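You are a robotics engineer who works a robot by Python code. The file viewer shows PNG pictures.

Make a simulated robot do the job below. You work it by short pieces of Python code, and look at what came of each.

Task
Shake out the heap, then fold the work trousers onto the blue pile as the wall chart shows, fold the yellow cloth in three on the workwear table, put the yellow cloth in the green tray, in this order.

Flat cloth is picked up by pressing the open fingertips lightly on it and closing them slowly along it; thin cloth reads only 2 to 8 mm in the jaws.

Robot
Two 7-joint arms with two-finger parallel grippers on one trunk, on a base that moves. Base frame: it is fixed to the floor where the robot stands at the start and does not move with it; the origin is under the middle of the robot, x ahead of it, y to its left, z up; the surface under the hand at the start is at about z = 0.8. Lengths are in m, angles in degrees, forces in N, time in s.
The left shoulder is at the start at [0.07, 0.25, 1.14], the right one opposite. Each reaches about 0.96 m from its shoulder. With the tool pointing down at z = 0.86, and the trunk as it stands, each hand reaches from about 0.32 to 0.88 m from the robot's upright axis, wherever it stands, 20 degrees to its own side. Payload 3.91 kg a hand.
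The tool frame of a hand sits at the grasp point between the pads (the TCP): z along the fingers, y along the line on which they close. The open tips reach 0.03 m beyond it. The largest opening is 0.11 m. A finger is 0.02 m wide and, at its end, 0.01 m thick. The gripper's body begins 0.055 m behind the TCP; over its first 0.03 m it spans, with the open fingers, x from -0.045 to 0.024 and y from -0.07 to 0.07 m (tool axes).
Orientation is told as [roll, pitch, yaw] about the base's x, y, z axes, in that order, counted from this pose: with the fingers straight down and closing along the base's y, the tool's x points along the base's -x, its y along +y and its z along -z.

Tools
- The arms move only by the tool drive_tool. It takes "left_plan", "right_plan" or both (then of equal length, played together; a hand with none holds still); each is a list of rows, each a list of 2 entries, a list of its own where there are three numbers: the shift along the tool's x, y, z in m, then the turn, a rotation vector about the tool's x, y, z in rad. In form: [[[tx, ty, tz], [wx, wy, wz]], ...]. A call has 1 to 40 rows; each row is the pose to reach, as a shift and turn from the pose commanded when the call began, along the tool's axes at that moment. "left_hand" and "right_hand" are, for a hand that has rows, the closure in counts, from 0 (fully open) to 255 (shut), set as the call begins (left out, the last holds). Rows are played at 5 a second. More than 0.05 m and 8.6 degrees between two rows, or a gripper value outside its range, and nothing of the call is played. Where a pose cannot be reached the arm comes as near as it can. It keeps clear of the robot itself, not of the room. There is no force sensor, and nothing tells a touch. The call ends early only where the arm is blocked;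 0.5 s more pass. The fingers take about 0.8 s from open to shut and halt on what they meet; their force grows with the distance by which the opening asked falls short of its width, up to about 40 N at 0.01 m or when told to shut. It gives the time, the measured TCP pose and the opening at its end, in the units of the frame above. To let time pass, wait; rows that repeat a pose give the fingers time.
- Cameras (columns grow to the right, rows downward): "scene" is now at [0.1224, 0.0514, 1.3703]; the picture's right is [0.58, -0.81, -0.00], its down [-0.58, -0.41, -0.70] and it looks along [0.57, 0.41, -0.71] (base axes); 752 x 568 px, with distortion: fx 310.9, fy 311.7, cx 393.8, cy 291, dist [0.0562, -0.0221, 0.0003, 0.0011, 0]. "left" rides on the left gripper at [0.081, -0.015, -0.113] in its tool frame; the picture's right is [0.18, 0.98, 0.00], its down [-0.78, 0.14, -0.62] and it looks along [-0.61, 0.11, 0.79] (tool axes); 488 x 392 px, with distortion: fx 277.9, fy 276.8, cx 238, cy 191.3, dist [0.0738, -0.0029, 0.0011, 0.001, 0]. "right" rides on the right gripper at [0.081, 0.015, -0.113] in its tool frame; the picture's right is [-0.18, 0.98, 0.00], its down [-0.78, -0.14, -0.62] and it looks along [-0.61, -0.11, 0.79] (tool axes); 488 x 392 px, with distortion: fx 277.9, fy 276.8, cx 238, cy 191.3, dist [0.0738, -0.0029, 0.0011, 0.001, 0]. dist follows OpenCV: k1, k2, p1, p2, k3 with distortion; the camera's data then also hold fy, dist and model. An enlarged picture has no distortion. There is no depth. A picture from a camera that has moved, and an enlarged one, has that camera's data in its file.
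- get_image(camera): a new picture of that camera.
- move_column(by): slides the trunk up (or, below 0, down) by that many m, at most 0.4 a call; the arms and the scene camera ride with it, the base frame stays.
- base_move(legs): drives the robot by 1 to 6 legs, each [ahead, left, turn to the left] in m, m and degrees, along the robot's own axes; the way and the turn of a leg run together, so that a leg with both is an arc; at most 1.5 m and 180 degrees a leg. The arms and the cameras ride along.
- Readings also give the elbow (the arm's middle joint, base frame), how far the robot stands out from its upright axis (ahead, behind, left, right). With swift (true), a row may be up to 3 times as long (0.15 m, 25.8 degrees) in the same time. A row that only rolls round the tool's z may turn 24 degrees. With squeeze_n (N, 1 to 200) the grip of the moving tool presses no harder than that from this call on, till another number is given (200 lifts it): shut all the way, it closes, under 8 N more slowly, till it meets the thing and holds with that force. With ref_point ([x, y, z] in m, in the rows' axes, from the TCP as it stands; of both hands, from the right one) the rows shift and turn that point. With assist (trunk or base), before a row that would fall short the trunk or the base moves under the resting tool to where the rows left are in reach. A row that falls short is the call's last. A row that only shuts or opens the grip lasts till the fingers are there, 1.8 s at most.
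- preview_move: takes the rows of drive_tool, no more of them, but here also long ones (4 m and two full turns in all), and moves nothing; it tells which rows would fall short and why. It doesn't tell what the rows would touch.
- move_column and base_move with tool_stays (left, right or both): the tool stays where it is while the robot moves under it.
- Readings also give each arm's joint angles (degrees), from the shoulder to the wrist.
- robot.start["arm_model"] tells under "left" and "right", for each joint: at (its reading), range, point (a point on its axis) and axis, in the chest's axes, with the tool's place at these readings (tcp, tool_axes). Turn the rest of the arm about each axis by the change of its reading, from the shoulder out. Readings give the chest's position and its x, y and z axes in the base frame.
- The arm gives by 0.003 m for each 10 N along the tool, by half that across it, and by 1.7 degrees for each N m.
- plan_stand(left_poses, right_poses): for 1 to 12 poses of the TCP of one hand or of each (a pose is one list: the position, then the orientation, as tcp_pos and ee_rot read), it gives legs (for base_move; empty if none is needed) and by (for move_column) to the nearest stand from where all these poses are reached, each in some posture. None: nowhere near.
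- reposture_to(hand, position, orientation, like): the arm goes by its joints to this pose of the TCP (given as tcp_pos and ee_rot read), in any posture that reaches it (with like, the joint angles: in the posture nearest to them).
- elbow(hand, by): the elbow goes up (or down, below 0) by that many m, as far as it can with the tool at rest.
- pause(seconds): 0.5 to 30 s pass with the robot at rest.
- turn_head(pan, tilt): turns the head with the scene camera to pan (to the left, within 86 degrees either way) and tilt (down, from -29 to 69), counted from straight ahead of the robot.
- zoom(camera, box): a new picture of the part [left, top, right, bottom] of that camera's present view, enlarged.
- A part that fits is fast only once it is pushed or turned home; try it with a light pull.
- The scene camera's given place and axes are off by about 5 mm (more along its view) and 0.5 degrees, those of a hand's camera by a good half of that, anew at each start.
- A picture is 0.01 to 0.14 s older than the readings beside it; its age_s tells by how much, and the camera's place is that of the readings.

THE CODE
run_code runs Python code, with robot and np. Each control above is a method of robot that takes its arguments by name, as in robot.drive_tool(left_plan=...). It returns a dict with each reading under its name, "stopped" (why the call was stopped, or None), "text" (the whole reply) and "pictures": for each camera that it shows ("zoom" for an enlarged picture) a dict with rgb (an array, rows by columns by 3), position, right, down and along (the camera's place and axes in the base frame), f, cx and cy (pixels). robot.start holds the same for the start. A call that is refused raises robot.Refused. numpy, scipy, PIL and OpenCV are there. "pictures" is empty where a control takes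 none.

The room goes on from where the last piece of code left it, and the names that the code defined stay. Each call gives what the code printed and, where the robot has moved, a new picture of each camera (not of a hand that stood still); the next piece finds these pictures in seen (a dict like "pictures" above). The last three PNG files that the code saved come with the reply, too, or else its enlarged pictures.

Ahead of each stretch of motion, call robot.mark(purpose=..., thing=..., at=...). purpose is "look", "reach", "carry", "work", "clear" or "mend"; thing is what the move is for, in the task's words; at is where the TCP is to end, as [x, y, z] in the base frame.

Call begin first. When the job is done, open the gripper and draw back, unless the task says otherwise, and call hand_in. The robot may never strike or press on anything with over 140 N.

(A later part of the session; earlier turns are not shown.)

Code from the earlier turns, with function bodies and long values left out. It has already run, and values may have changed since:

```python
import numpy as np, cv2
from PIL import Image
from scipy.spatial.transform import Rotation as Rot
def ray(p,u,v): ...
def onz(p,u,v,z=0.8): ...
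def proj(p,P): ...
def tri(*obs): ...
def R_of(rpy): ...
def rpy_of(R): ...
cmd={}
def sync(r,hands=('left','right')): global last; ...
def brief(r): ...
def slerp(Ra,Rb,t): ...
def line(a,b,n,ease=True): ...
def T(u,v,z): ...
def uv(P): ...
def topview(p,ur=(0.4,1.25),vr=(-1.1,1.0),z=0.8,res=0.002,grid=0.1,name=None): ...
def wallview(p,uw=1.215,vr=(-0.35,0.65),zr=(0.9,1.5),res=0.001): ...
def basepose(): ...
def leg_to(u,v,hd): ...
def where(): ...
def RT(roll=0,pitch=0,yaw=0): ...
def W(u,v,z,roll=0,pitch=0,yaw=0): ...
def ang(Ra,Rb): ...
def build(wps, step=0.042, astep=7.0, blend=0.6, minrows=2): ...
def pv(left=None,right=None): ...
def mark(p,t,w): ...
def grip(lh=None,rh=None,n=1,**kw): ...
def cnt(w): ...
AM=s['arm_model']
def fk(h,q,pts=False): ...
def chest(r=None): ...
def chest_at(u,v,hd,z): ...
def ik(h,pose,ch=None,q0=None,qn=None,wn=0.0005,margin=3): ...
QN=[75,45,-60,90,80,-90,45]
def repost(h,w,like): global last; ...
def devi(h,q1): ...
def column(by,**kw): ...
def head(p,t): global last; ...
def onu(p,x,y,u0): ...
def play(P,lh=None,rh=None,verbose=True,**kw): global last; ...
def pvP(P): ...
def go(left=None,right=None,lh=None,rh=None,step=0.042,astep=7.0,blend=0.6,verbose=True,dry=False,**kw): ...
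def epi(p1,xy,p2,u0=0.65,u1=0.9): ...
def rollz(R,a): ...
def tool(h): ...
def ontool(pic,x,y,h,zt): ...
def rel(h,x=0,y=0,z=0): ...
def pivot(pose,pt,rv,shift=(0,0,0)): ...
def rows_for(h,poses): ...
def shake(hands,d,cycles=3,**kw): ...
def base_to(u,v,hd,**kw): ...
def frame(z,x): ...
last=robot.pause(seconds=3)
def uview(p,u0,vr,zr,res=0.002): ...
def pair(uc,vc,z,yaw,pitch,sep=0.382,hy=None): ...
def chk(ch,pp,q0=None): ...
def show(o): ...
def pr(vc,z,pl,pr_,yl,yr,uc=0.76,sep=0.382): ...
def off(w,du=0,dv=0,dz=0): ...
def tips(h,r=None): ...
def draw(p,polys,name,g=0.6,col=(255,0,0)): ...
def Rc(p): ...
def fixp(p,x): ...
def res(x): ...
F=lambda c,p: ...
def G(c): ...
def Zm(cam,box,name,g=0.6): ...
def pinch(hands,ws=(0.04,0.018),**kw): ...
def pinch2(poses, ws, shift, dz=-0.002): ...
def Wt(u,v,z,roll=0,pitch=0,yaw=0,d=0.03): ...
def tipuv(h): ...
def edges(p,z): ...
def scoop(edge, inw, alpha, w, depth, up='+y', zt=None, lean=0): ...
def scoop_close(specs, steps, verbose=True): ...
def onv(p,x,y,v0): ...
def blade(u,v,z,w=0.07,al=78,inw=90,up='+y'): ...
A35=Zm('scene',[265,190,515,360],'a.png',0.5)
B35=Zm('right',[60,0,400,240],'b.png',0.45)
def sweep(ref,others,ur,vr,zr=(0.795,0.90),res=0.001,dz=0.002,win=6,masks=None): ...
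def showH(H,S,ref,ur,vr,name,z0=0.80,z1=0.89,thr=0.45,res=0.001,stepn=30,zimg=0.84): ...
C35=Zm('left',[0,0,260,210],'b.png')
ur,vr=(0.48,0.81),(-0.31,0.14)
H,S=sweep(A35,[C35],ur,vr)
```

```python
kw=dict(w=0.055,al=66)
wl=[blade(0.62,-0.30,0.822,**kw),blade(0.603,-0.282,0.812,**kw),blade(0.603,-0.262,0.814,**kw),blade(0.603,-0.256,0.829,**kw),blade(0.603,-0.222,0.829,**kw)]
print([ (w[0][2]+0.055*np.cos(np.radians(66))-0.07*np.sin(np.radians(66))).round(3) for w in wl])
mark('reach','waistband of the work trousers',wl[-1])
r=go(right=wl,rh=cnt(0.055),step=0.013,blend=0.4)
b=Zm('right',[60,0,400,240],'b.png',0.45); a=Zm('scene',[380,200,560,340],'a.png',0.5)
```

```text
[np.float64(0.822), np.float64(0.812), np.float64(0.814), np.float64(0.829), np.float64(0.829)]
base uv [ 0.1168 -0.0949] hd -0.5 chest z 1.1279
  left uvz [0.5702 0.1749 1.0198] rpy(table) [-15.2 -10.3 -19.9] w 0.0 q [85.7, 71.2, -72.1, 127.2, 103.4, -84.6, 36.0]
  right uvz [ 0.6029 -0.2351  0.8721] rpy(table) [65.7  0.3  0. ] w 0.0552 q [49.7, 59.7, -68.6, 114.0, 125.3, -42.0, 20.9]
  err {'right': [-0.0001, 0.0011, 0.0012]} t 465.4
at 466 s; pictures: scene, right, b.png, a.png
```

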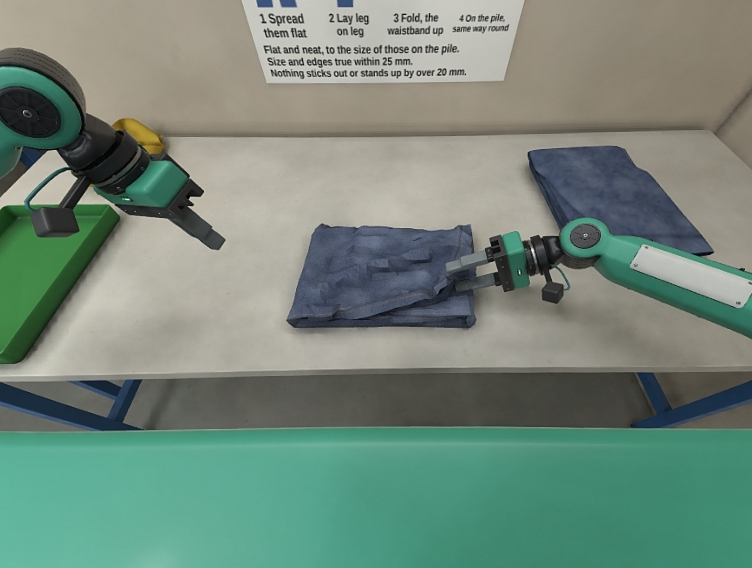

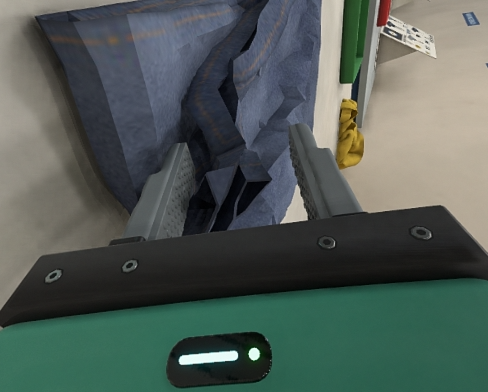

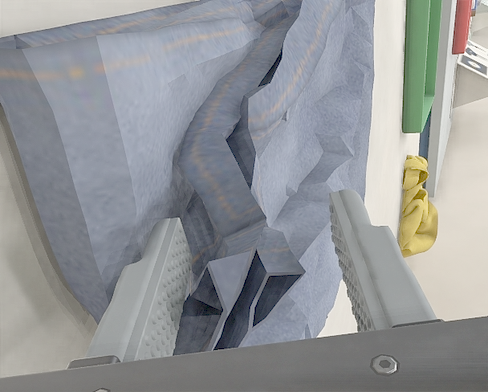

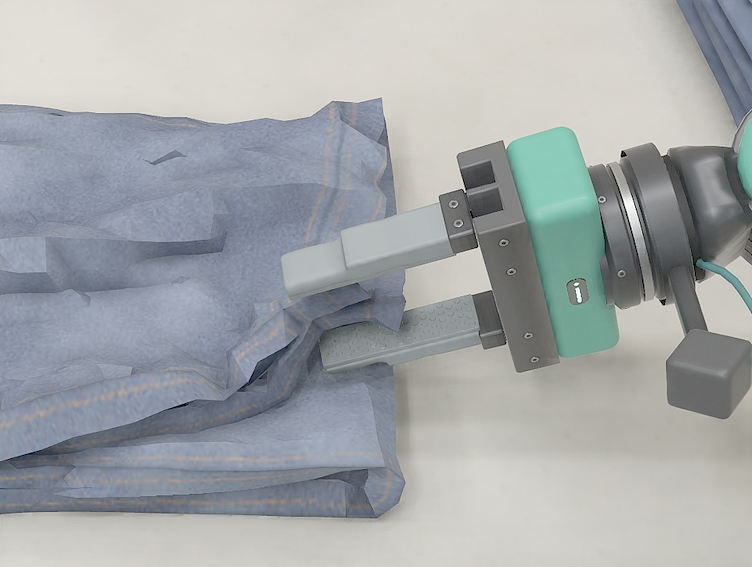

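```python
r=go(right=[blade(0.628,-0.213,0.832,**kw)],step=0.012,verbose=False)
def close_lower(h,u,v,z,al,inw=90,ws=(0.035,0.018,0.006),up='+y'):
    for k,w in enumerate(ws):
        c=255 if k==len(ws)-1 else cnt(w)
        r=play({h:line(cmd[h],blade(u,v,z,w,al,inw,up),2,False)},c if h=='left' else None,c if h=='right' else None,verbose=(c==255))
    return r
r=close_lower('right',0.628,-0.213,0.834,64)
b=Zm('right',[60,0,400,240],'b.png',0.45); a=Zm('scene',[380,200,560,340],'a.png',0.5)
```

```text
base uv [ 0.1168 -0.0949] hd -0.5 chest z 1.1284
  left uvz [0.5702 0.175  1.0198] rpy(table) [-15.2 -10.3 -19.9] w 0.0 q [85.6, 71.3, -72.1, 127.2, 103.3, -84.5, 36.0]
  right uvz [ 0.6279 -0.2357  0.8545] rpy(table) [64.   0.2  0.1] w 0.0053 q [50.8, 56.6, -69.5, 108.6, 124.4, -44.2, 19.9]
  err {'right': [-0.0001, 0.0007, 0.0002]} t 469.4
at 470 s; pictures: scene, right, b.png, a.png
```

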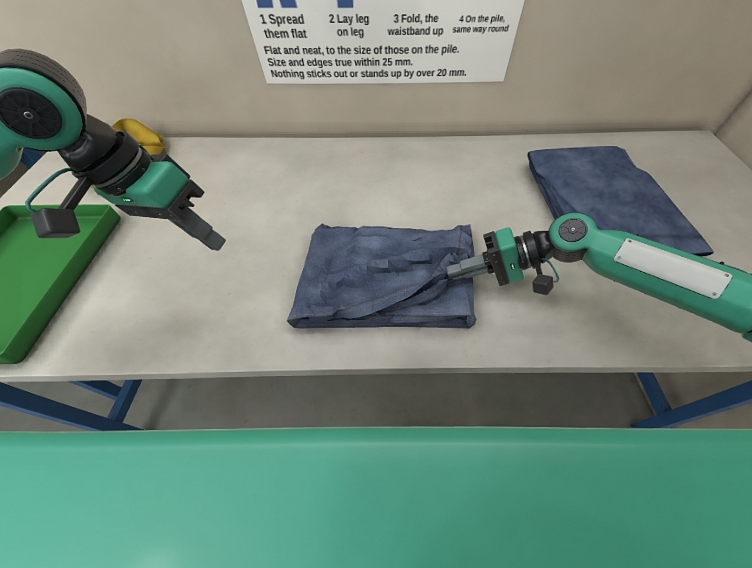

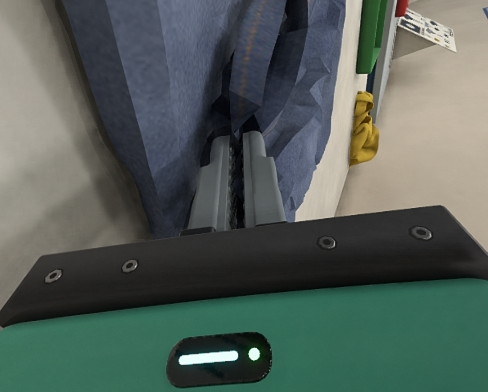

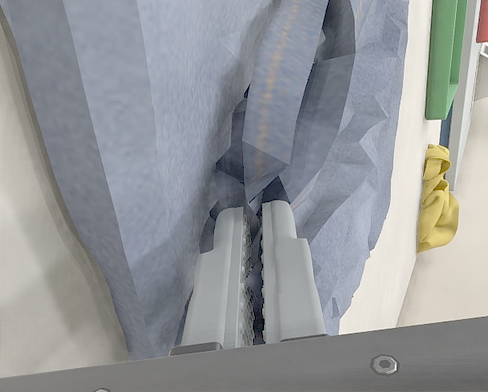

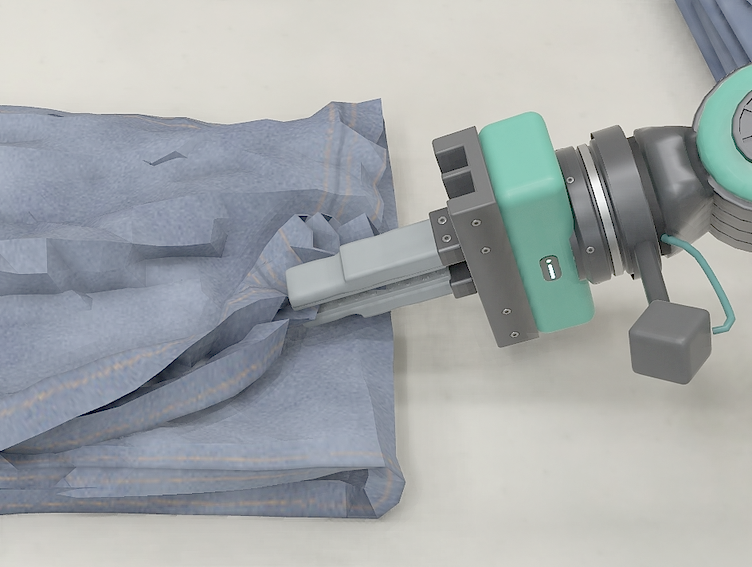

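```python
wl=[blade(0.60,-0.235,0.836,0.006,66),blade(0.578,-0.265,0.83,0.006,68)]
mark('work','waistband of the work trousers',wl[-1])
r=go(right=wl,step=0.014)
A37=Zm('scene',[265,190,535,360],'a.png',0.5)
Image.fromarray(topview(A37,(0.45,0.85),(-0.35,0.2),z=0.835,res=0.0007,grid=0.05)).save('c.png')
```

```text
base uv [ 0.1168 -0.0948] hd -0.5 chest z 1.1284
  left uvz [0.5704 0.1751 1.0197] rpy(table) [-15.3 -10.2 -19.9] w 0.0 q [85.6, 71.2, -72.1, 127.2, 103.3, -84.5, 36.0]
  right uvz [ 0.5781 -0.2889  0.8495] rpy(table) [67.9 -0.1 -0.3] w 0.0055 q [40.5, 66.5, -63.6, 113.8, 134.4, -44.3, 7.2]
  err {'right': [0.0001, 0.001, 0.0008]} t 471.3
at 471 s; pictures: scene, right, a.png, c.png
```

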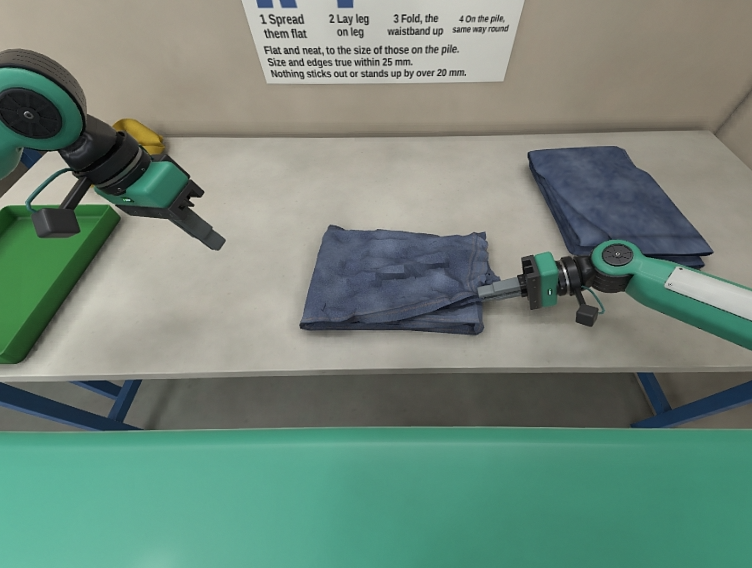

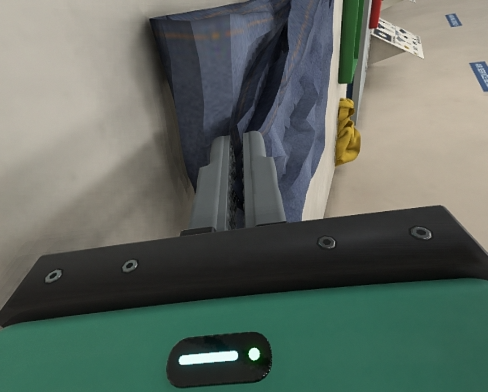

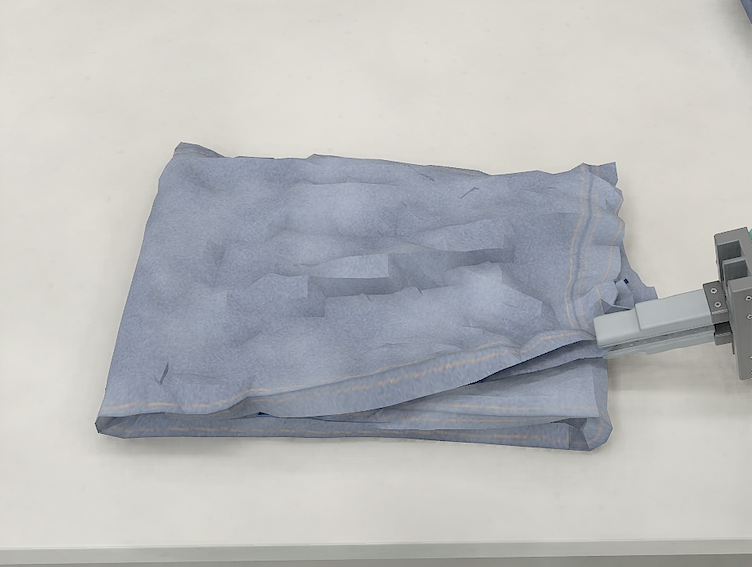

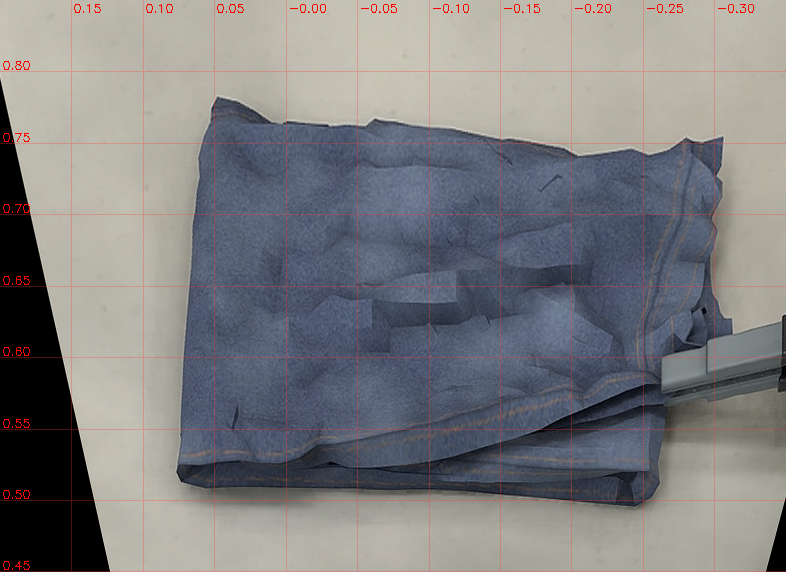

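```python
mark('clear','waistband of the work trousers',T(0.62,-0.42,0.95))
r=play({'right':line(cmd['right'],blade(0.578,-0.267,0.826,0.035,66),2,False)},None,cnt(0.035),verbose=False)
r=go(right=[blade(0.575,-0.285,0.813,0.035,62),blade(0.575,-0.335,0.815,0.035,60),W(0.62,-0.40,0.96,45,-10,10)],step=0.03,blend=0.5)
A38=Zm('scene',[275,190,535,360],'a.png',0.5)
Image.fromarray(topview(A38,(0.45,0.85),(-0.35,0.2),z=0.835,res=0.0007,grid=0.05)).save('c.png')
B38=Zm('right',[60,0,440,240],'b.png',0.45)
```

```text
base uv [ 0.1168 -0.0949] hd -0.5 chest z 1.1306
  left uvz [0.5705 0.1747 1.0198] rpy(table) [-15.2 -10.2 -19.9] w 0.0 q [85.4, 71.3, -72.3, 127.3, 103.1, -84.2, 35.9]
  right uvz [ 0.6203 -0.4008  0.9615] rpy(table) [ 44.9 -10.   10.1] w 0.0352 q [58.6, 73.4, -58.2, 110.5, 121.8, -69.8, 13.8]
  err {'right': [0.0003, -0.0008, 0.0015]} t 474.5
at 474 s; pictures: scene, right, a.png, c.png, b.png
```

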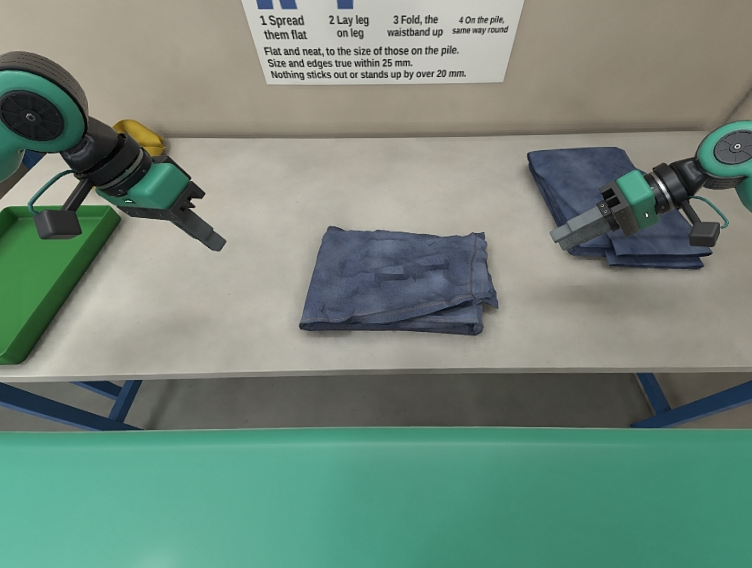

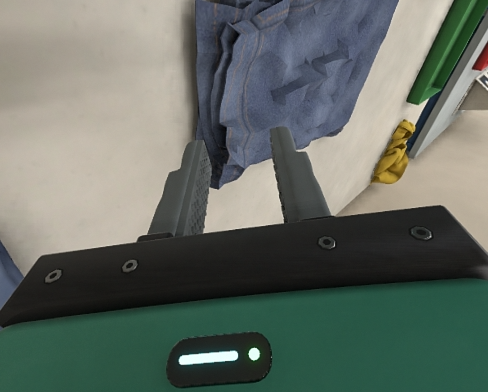

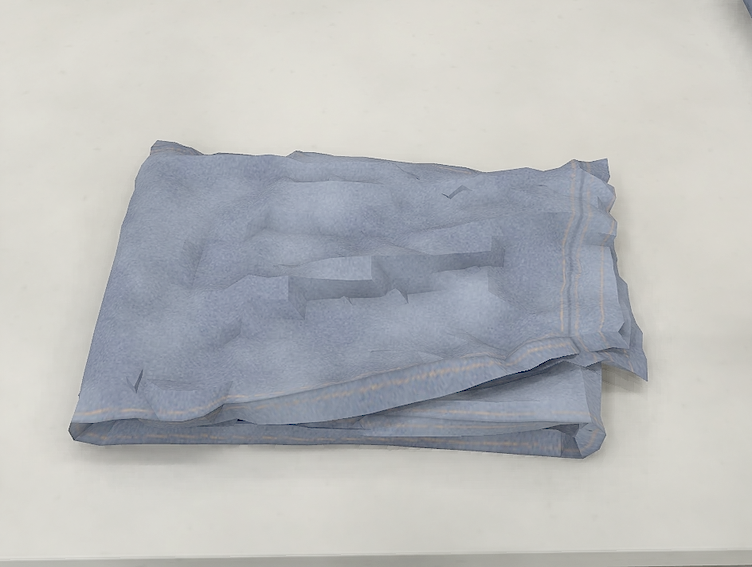

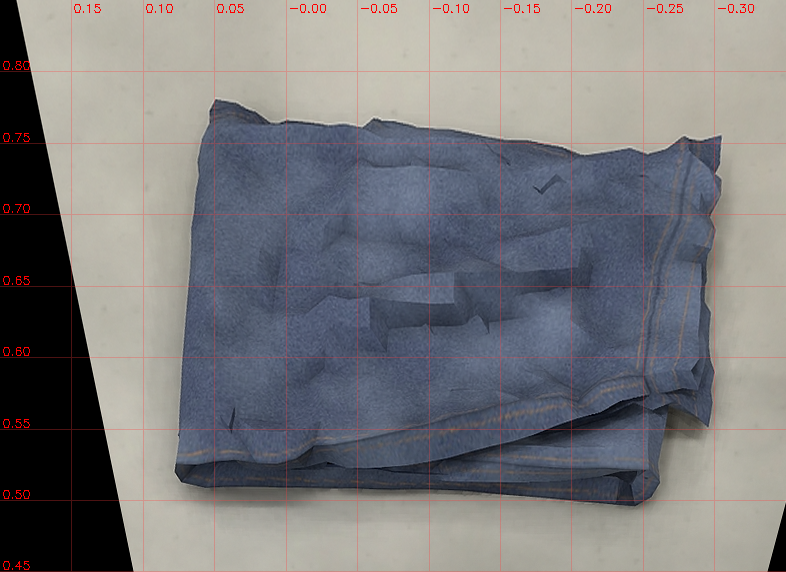

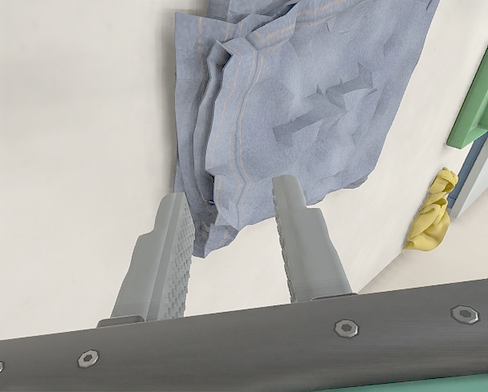

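```python
def sides(Gu,Gv,z,hd,sep,alL,alR,w=0.012,pit=0):
    # lower fingertips at +-sep/2 from G; pit tips the far end up
    l=np.array([-np.sin(np.radians(hd)),np.cos(np.radians(hd))])
    L=blade(Gu+l[0]*sep/2,Gv+l[1]*sep/2,z,w,alL,hd-90,'-y'); R_=blade(Gu-l[0]*sep/2,Gv-l[1]*sep/2,z,w,alR,hd+90,'+y')
    if pit:
        Q=Rot.from_rotvec(T(l[0],l[1],0)*np.radians(-pit)).as_matrix(); g=T(Gu,Gv,z)
        L=(g+Q@(L[0]-g),Q@L[1]); R_=(g+Q@(R_[0]-g),Q@R_[1])
    return L,R_
for B in [(0.186,-0.39,35,1.13),(0.2,-0.36,40,1.13),(0.2,-0.33,35,1.13)]:
    print(B); q0=[QN,QN]
    for pp in [sides(0.645,0.01,0.805,86,0.27,35,28,0.07),sides(0.645,0.01,0.805,86,0.18,40,32),sides(0.70,-0.03,0.89,60,0.18,50,40,pit=15),sides(0.74,-0.10,0.90,B[2],0.18,55,50,pit=20)]:
        o=chk(chest_at(*B),pp,q0); q0=[x[0] for x in o]; print('   ',show(o))
for B in [(0.22,-0.55,0,1.13),(0.24,-0.6,0,1.1)]:
    print(B,show(chk(chest_at(*B),sides(1.0,-0.6,0.855,2,0.19,68,68),[QN,QN])))
```

```text
(0.186, -0.39, 35, 1.13)
    [38, 45, -50, 126, 46, -75, 115] e0.000/0 | [72, 4, -65, 43, 88, -99, -13] e0.000/0
    [35, 44, -51, 124, 41, -68, 114] e0.000/0 | [70, 3, -64, 43, 90, -99, -13] e0.000/0
    [45, 43, -51, 118, 58, -57, 79] e0.000/0 | [59, 27, -49, 79, 93, -85, 11] e0.000/0
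    [48, 31, -48, 101, 83, -59, 37] e0.000/0 | [42, 45, -37, 102, 92, -67, 26] e0.000/0
(0.2, -0.36, 40, 1.13)
    [38, 37, -53, 127, 42, -80, 114] e0.000/0 | [67, 18, -64, 63, 91, -98, -4] e0.000/0
    [35, 36, -54, 125, 38, -73, 113] e0.000/0 | [65, 18, -64, 63, 93, -98, -4] e0.000/0
    [46, 35, -54, 119, 54, -60, 80] e0.000/0 | [56, 40, -49, 91, 98, -81, 14] e0.000/0
    [49, 27, -54, 106, 73, -56, 49] e0.000/0 | [39, 59, -38, 106, 104, -62, 19] e0.000/0
(0.2, -0.33, 35, 1.13)
    [34, 39, -51, 132, 38, -83, 120] e0.000/0 | [68, 15, -66, 63, 91, -99, -5] e0.000/0
    [31, 39, -52, 130, 33, -75, 119] e0.000/0 | [66, 15, -65, 63, 93, -99, -5] e0.000/0
    [44, 39, -53, 125, 48, -62, 88] e0.000/0 | [57, 36, -50, 90, 98, -83, 13] e0.000/0
    [47, 30, -51, 108, 75, -57, 47] e0.000/0 | [39, 57, -38, 109, 100, -61, 24] e0.000/0
(0.22, -0.55, 0, 1.13) [59, 14, -39, 45, 106, -75, 10] e0.000/0 | [64, 16, -37, 31, 108, -88, -1] e0.000/0
(0.24, -0.6, 0, 1.1) [57, 21, -38, 55, 108, -77, 15] e0.000/0 | [60, 18, -38, 47, 108, -82, 10] e0.000/0
at 474 s; pictures: none, as the robot has not moved
```

```python
where()
p=G('scene')
```

```text
base uv [ 0.1168 -0.0949] hd -0.5 chest z 1.1306
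  left uvz [0.5705 0.1747 1.0198] rpy(table) [-15.2 -10.2 -19.9] w 0.0 q [85.4, 71.3, -72.3, 127.3, 103.1, -84.2, 35.9]
  right uvz [ 0.6203 -0.4008  0.9615] rpy(table) [ 44.9 -10.   10.1] w 0.0352 q [58.6, 73.4, -58.2, 110.5, 121.8, -69.8, 13.8]
at 474 s; pictures: none, as the robot has not moved
```

```python
Image.fromarray(p['rgb']).resize((1128,852)).save('a.png')
im=topview(p,(0.42,1.2),(-0.85,0.35),0.83,0.0012,0.1)
Image.fromarray(np.clip((im/255.)**0.6*255,0,255).astype(np.uint8)).save('b.png')
```

```text
at 474 s; pictures: a.png, b.png
```

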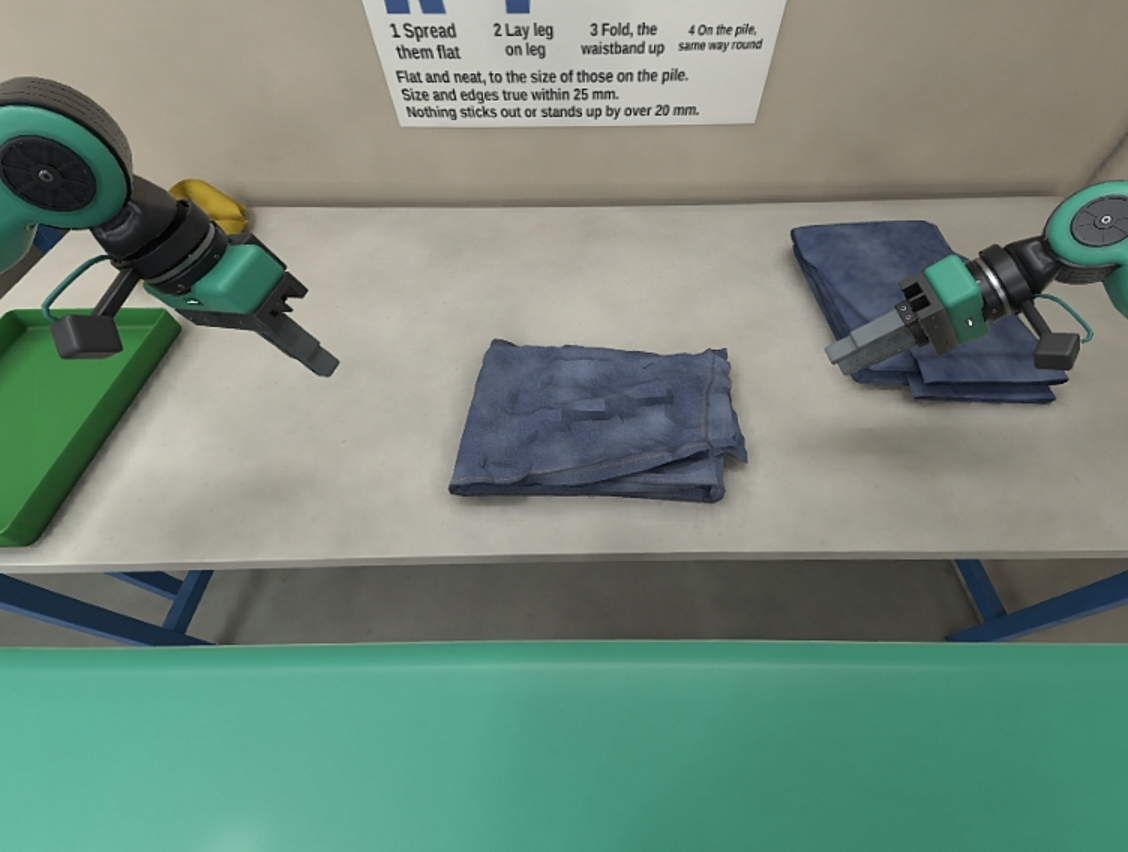

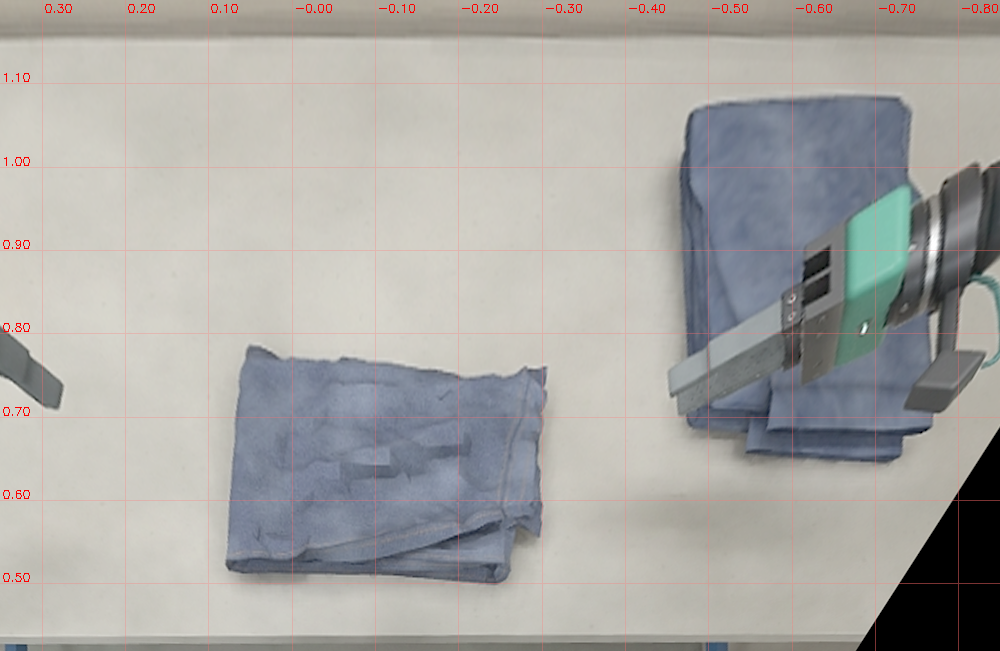

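```python
pA=p
ch=chest_at(0.186,-0.39,35,1.13)
eL=(0.515,0.015); eR=(0.770,0.0)
q0=[last['left_joint angles'],last['right_joint angles']]
for aL,aR,w in [(35,28,0.10),(38,30,0.06),(45,32,0.015)]:
    o=chk(ch,(scoop(eL,-4,aL,w,0.04,'-y',0.799),scoop(eR,176,aR,w,0.04,'+y',0.799)),q0); print(show(o)); q0=[x[0] for x in o]
mark('reach','work trousers',scoop(eR,176,28,0.10,0.04,'+y',0.799))
base_to(0.186,-0.39,35); where()
pB=G('scene')
Image.fromarray(pB['rgb']).resize((1128,852)).save('a.png')
im=topview(pB,(0.42,0.9),(-0.4,0.2),0.82,0.0007,0.05)
Image.fromarray(np.clip((im/255.)**0.6*255,0,255).astype(np.uint8)).save('b.png')
```

```text
[49, 54, -66, 131, 48, -67, 124] e0.000/0 | [78, 3, -80, 35, 102, -95, -20] e0.000/0
[48, 53, -66, 129, 44, -63, 124] e0.000/0 | [77, 4, -80, 38, 103, -95, -18] e0.000/0
[43, 52, -66, 127, 36, -55, 125] e0.000/0 | [75, 4, -79, 40, 104, -94, -16] e0.000/0
base uv [ 0.1908 -0.3912] hd 34.9 chest z 1.1294
  left uvz [0.398  0.0956 1.018 ] rpy(table) [-15.3 -10.3  15.6] w 0.0 q [85.4, 71.3, -72.3, 127.3, 103.0, -84.2, 35.9]
  right uvz [ 0.7718 -0.3455  0.962 ] rpy(table) [44.9 -9.9 45.5] w 0.0352 q [58.5, 73.4, -58.3, 110.6, 121.8, -69.7, 13.9]
at 477 s; pictures: scene, right, left, a.png, b.png
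```

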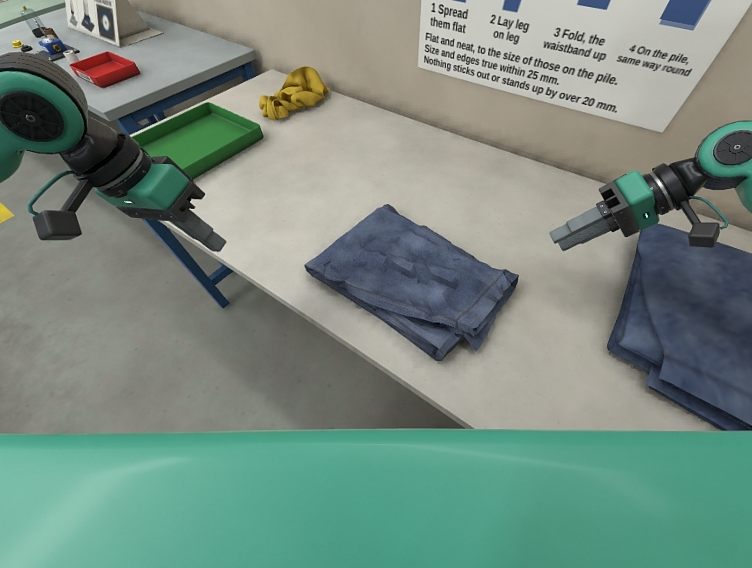

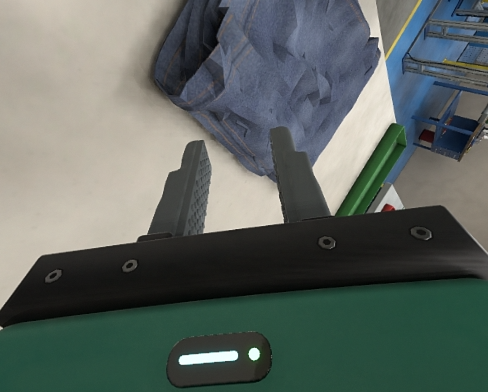

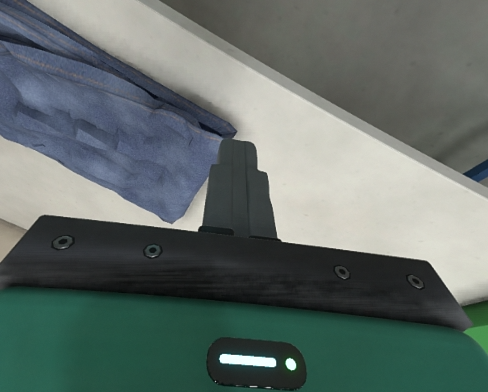

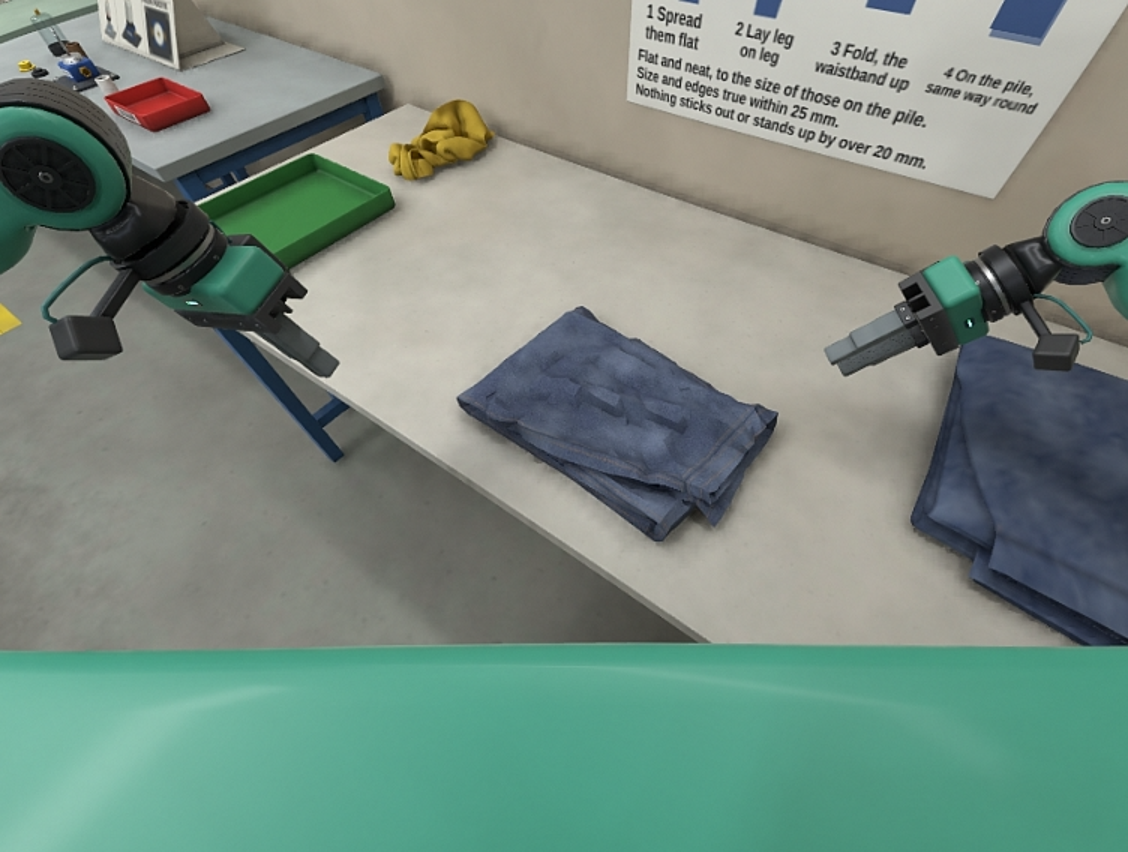

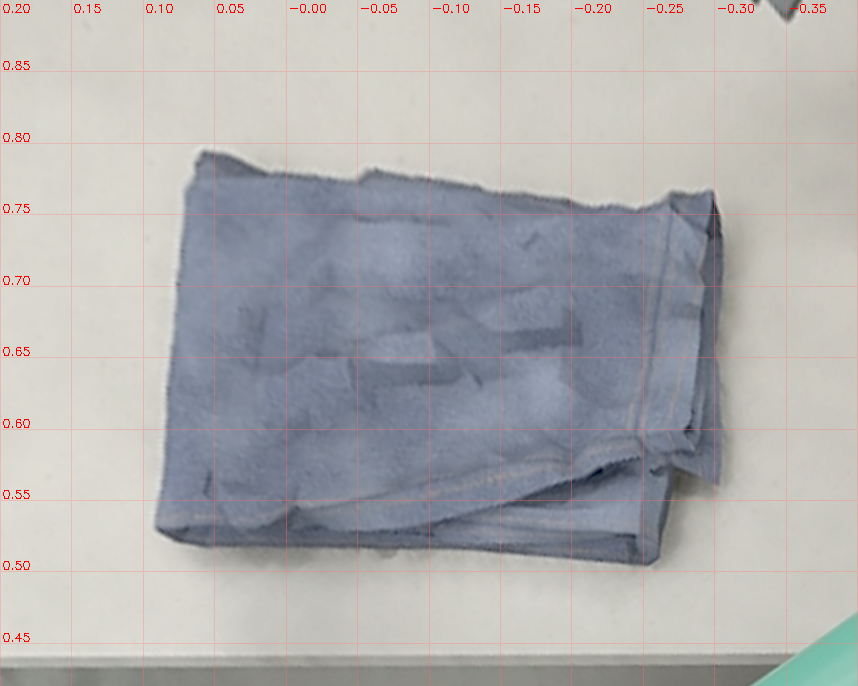

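```python
eL=(0.515,0.020); eR=(0.770,0.005)
sL=scoop(eL,-4,35,0.10,0.04,'-y',0.799); sR=scoop(eR,176,28,0.10,0.04,'+y',0.799)
print(uv(sL[0]),uv(sR[0]))
pL=off(sL,-0.01,0,0.065); pR=off(sR,0.005,0,0.06)
go(left=[pL],right=[pR],dry=True)
mark('reach','work trousers',sR)
go(left=[pL],right=[pR],lh=cnt(0.10),rh=cnt(0.10))
```

```text
[0.4969 0.0213 0.8568] [0.7882 0.0037 0.8527]
every row is in reach
base uv [ 0.1907 -0.3911] hd 34.9 chest z 1.131
  left uvz [0.4888 0.0206 0.9217] rpy(table) [-34.8   0.2  86. ] w 0.1 q [70.9, 59.2, -78.4, 136.0, 57.7, -65.8, 130.5]
  right uvz [0.7929 0.0032 0.9123] rpy(table) [28.3  0.  85.9] w 0.1003 q [81.0, 5.5, -74.2, 40.0, 99.9, -100.4, -15.0]
  err {'left': [0.0019, -0.0007, -0.0001], 'right': [-0.0003, -0.0006, -0.0004]} t 479.6
at 480 s; pictures: scene, right, left
```

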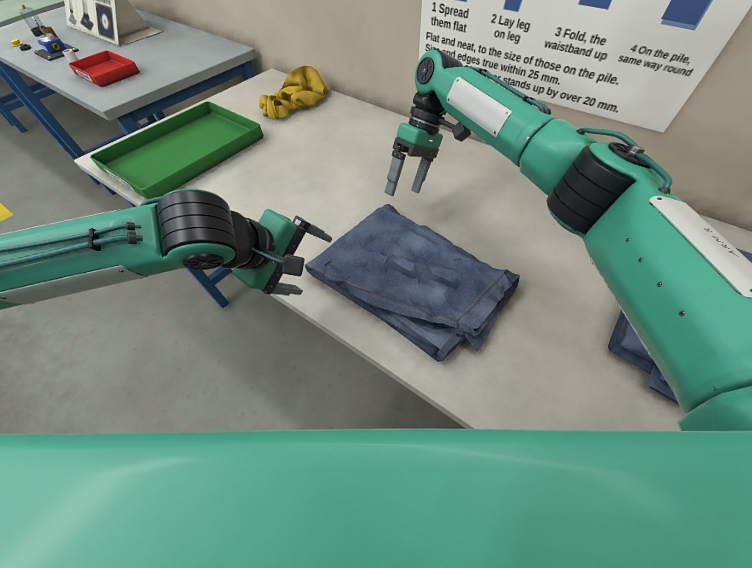

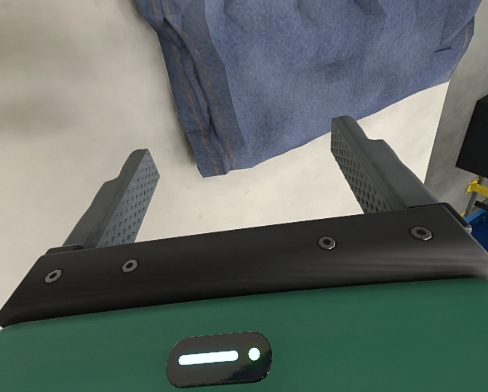

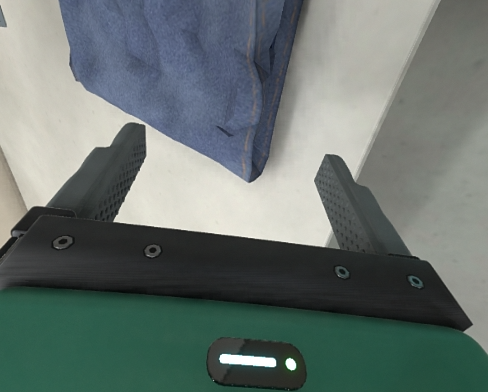

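```python
zr=Zm('right',(110,0,370,200),'a.png'); zl=Zm('left',(120,0,380,200),'b.png')
pr=G('right'); pl=G('left')
ims=[topview(pr,(0.68,0.85),(-0.08,0.10),0.805,0.0004,0.02),topview(pl,(0.45,0.62),(-0.08,0.10),0.805,0.0004,0.02)]
Image.fromarray(np.clip((np.hstack(ims)/255.)**0.6*255,0,255).astype(np.uint8)).save('c.png')
print(uv(pr['position']),uv(pl['position']))
```

```text
[ 0.8273 -0.0795  1.0178] [ 0.4299 -0.0559  1.0234]
at 480 s; pictures: a.png, b.png, c.png
```

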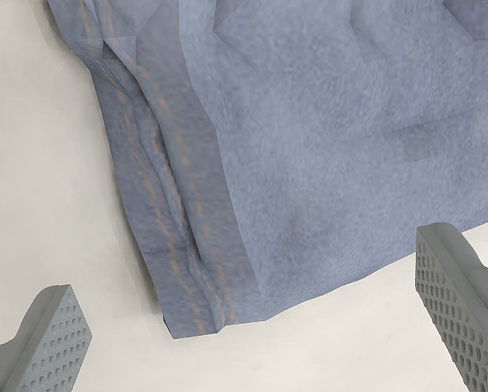

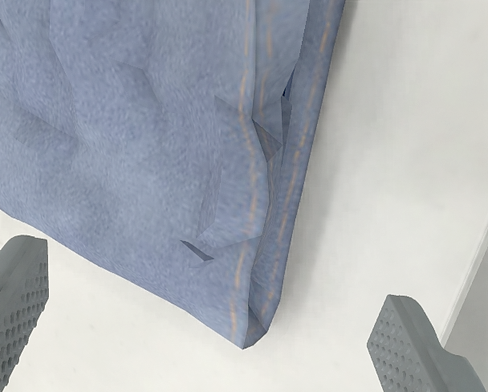

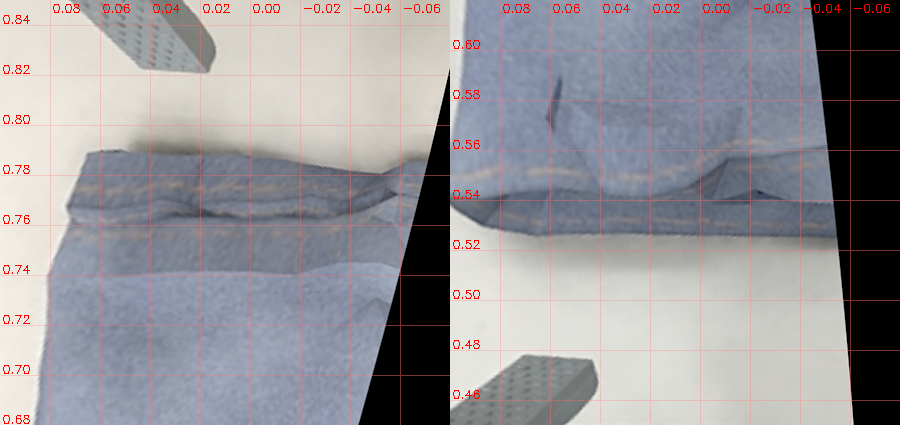

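```python
eL=(0.524,0.024); eR=(0.783,0.008)
dL,dR=0.040,0.046
q0=[last['left_joint angles'],last['right_joint angles']]
stL=[(35,0.10),(37,0.07),(40,0.05),(44,0.035),(46,0.02),(46,0.012)]
stR=[(28,0.10),(30,0.07),(32,0.05),(34,0.035),(35,0.02),(35,0.012)]
for (aL,w),(aR,_) in zip(stL,stR):
    o=chk(chest(),(scoop(eL,-4,aL,w,dL,'-y',0.799),scoop(eR,176,aR,w,dR,'+y',0.799)),q0); print(show(o)); q0=[x[0] for x in o]
print(AM['right']['range'])
go(left=[scoop(eL,-4,35,0.10,dL,'-y',0.799)],right=[scoop(eR,176,28,0.10,dR,'+y',0.799)])
for (aL,w),(aR,_) in list(zip(stL,stR))[1:3]:
    play({'left':line(cmd['left'],scoop(eL,-4,aL,w,dL,'-y',0.7985),2,False),'right':line(cmd['right'],scoop(eR,176,aR,w,dR,'+y',0.7985),2,False)},cnt(w),cnt(w))
zr=Zm('right',(110,40,370,240),'a.png'); zl=Zm('left',(120,40,380,240),'b.png')
```

```text
[64, 57, -82, 130, 49, -60, 130] e0.000/0 | [78, 2, -76, 32, 98, -97, -21] e0.000/0
[63, 55, -82, 128, 46, -58, 130] e0.000/0 | [76, 2, -75, 34, 99, -97, -20] e0.000/0
[61, 55, -82, 128, 42, -55, 132] e0.000/0 | [76, 2, -75, 34, 100, -97, -19] e0.000/0
[58, 56, -82, 127, 36, -51, 133] e0.000/0 | [75, 2, -74, 33, 101, -98, -20] e0.000/0
[57, 55, -81, 126, 33, -49, 134] e0.000/0 | [74, 2, -74, 34, 101, -98, -19] e0.000/0
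[57, 55, -81, 126, 33, -49, 134] e0.000/0 | [74, 2, -74, 35, 101, -97, -19] e0.000/0
[[-66.0, 170.0], [-23.0, 147.0], [-147.0, 147.0], [2.0, 144.0], [-164.0, 164.0], [-115.0, 115.0], [-172.0, 172.0]]
base uv [ 0.1907 -0.3911] hd 34.9 chest z 1.131
  left uvz [0.5045 0.0259 0.8582] rpy(table) [-34.8  -0.2  85.9] w 0.0997 q [65.1, 56.6, -82.6, 130.6, 49.1, -60.5, 130.1]
  right uvz [0.7951 0.0063 0.8543] rpy(table) [28.  -0.1 85.8] w 0.1002 q [78.2, 3.1, -77.7, 34.2, 100.0, -96.2, -20.0]
  err {'left': [-0.0014, 0.0006, 0.0014], 'right': [-0.0001, -0.0009, 0.0016]} t 480.6
base uv [ 0.1907 -0.3911] hd 34.9 chest z 1.1308
  left uvz [0.5161 0.0224 0.8507] rpy(table) [-36.3   0.1  85.7] w 0.0695 q [63.8, 55.4, -82.5, 129.0, 47.0, -58.7, 130.4]
  right uvz [0.785  0.0078 0.8478] rpy(table) [29.3  0.3 85.8] w 0.0698 q [77.3, 2.9, -77.2, 34.8, 100.4, -96.3, -19.2]
  err {'left': [-0.002, -0.002, 0.0024], 'right': [0.0026, -0.0002, 0.0018]} t 481.3
base uv [ 0.1907 -0.3911] hd 34.9 chest z 1.1308
  left uvz [0.5225 0.0239 0.8456] rpy(table) [-39.2   0.   85.7] w 0.0498 q [61.9, 55.2, -82.2, 128.2, 43.0, -55.8, 131.4]
  right uvz [0.7771 0.0081 0.8431] rpy(table) [31.4  0.  85.8] w 0.05 q [76.3, 2.9, -76.3, 35.1, 101.2, -96.5, -18.8]
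  err {'left': [-0.0031, 0.0001, 0.0029], 'right': [0.0029, -0.0005, 0.0017]} t 482.1
at 482 s; pictures: scene, right, left, a.png, b.png
```

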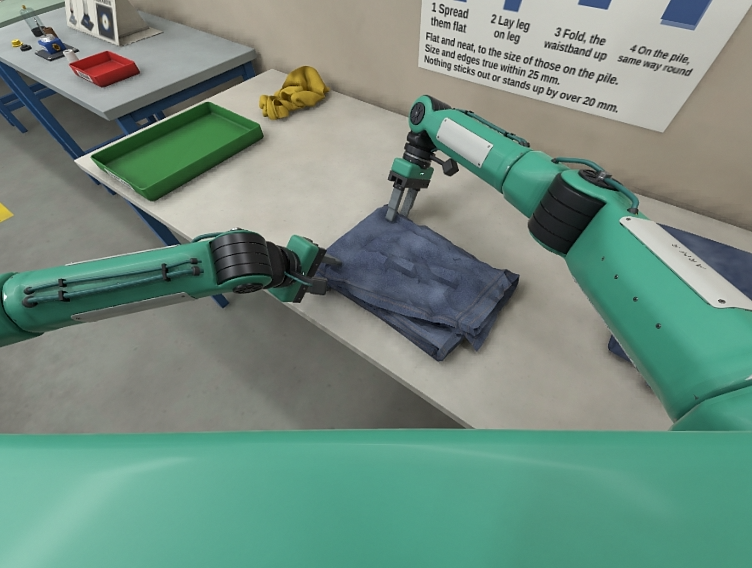

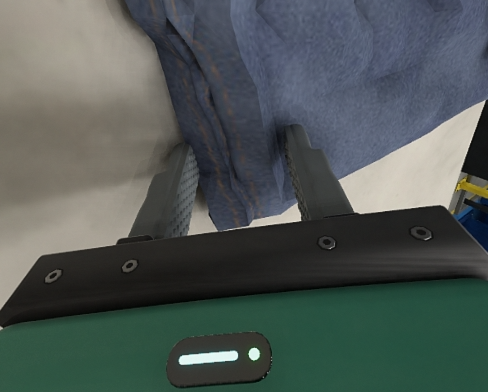

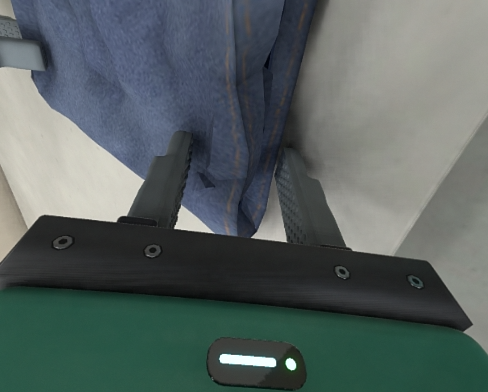

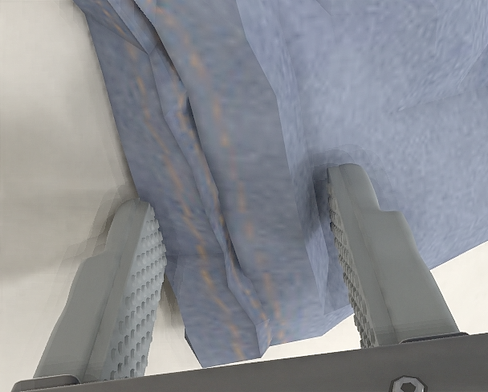

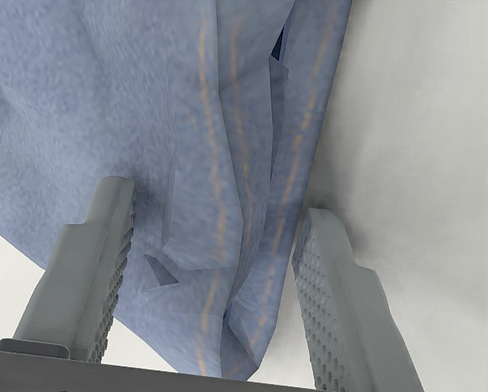

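```python
dL,dR=0.044,0.047
stL=[(46,0.04),(50,0.028),(50,0.018),(50,0.011)]
stR=[(37,0.04),(40,0.028),(40,0.018),(40,0.011)]
q0=[last['left_joint angles'],last['right_joint angles']]
ok=True
for (aL,w),(aR,_) in zip(stL,stR):
    o=chk(chest(),(scoop(eL,-4,aL,w,dL,'-y',0.799),scoop(eR,176,aR,w,dR,'+y',0.799)),q0); print(show(o)); q0=[x[0] for x in o]
    ok&=all(x[1]<0.002 for x in o)
assert ok
for k,((aL,w),(aR,_)) in enumerate(zip(stL,stR)):
    c=255 if k==3 else cnt(w)
    play({'left':line(cmd['left'],scoop(eL,-4,aL,w,dL,'-y',0.7988),2,False),'right':line(cmd['right'],scoop(eR,176,aR,w,dR,'+y',0.7988),2,False)},c,c,verbose=(k==3))
zr=Zm('right',(110,40,370,240),'a.png'); zl=Zm('left',(120,40,380,240),'b.png')
```

```text
[58, 56, -81, 127, 35, -49, 134] e0.000/0 | [76, -1, -75, 27, 104, -100, -24] e0.000/0
[54, 56, -80, 127, 29, -45, 136] e0.000/0 | [75, -2, -74, 23, 105, -101, -26] e0.000/0
[54, 55, -80, 126, 28, -45, 136] e0.000/0 | [75, -2, -74, 24, 105, -100, -25] e0.000/0
[54, 55, -80, 125, 28, -45, 136] e0.000/0 | [74, -1, -74, 26, 105, -100, -24] e0.000/0
base uv [ 0.1907 -0.3911] hd 34.9 chest z 1.1288
  left uvz [0.5401 0.0211 0.8323] rpy(table) [-50.2   0.2  85.6] w 0.0049 q [54.1, 55.0, -79.7, 126.7, 28.3, -45.9, 136.2]
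  right uvz [0.7605 0.0111 0.8366] rpy(table) [40.7  0.1 86.1] w 0.0098 q [74.5, -0.6, -72.9, 27.2, 104.8, -100.7, -22.9]
  err {'left': [-0.0013, -0.0016, 0.0039], 'right': [0.001, 0.0015, 0.0061]} t 486.2
at 486 s; pictures: scene, right, left, a.png, b.png
```

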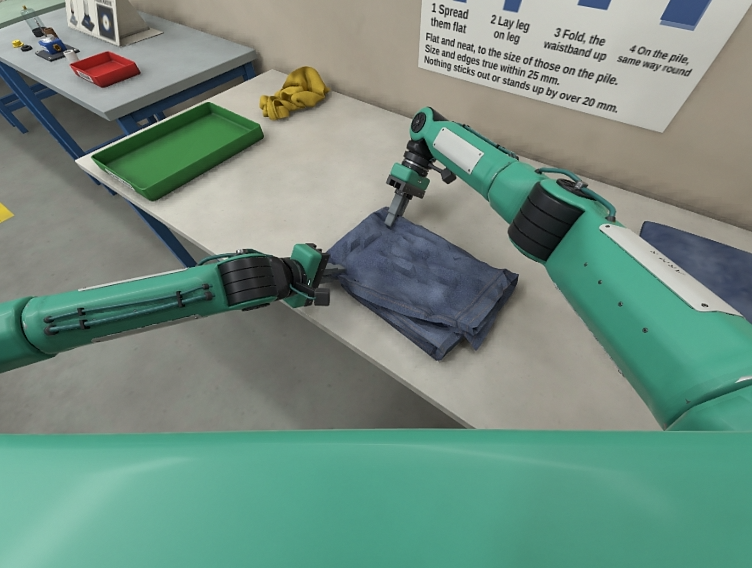

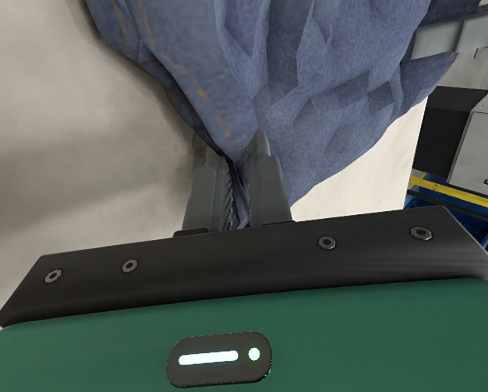

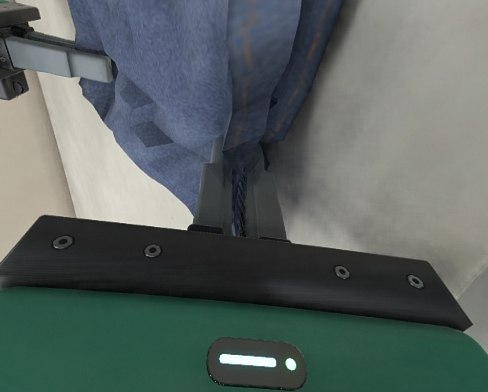

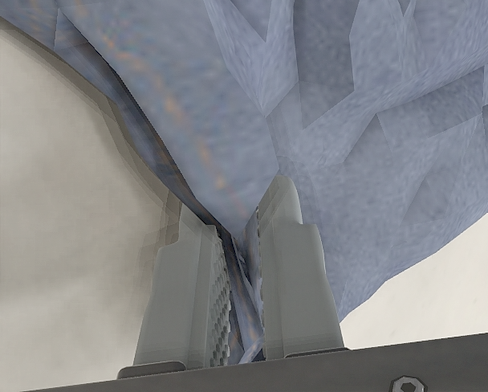

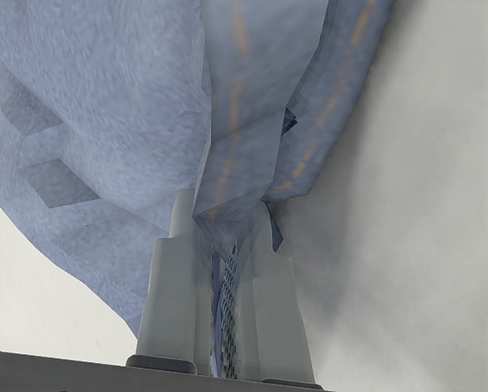

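```python
Zm('scene',(290,220,400,330),'a.png'); Zm('left',(215,110,325,220),'b.png',0.5)
print(tipuv('left'),tipuv('right'))
```

```text
[0.5631 0.0193 0.8131] [0.741  0.0124 0.8139]
at 486 s; pictures: a.png, b.png
```

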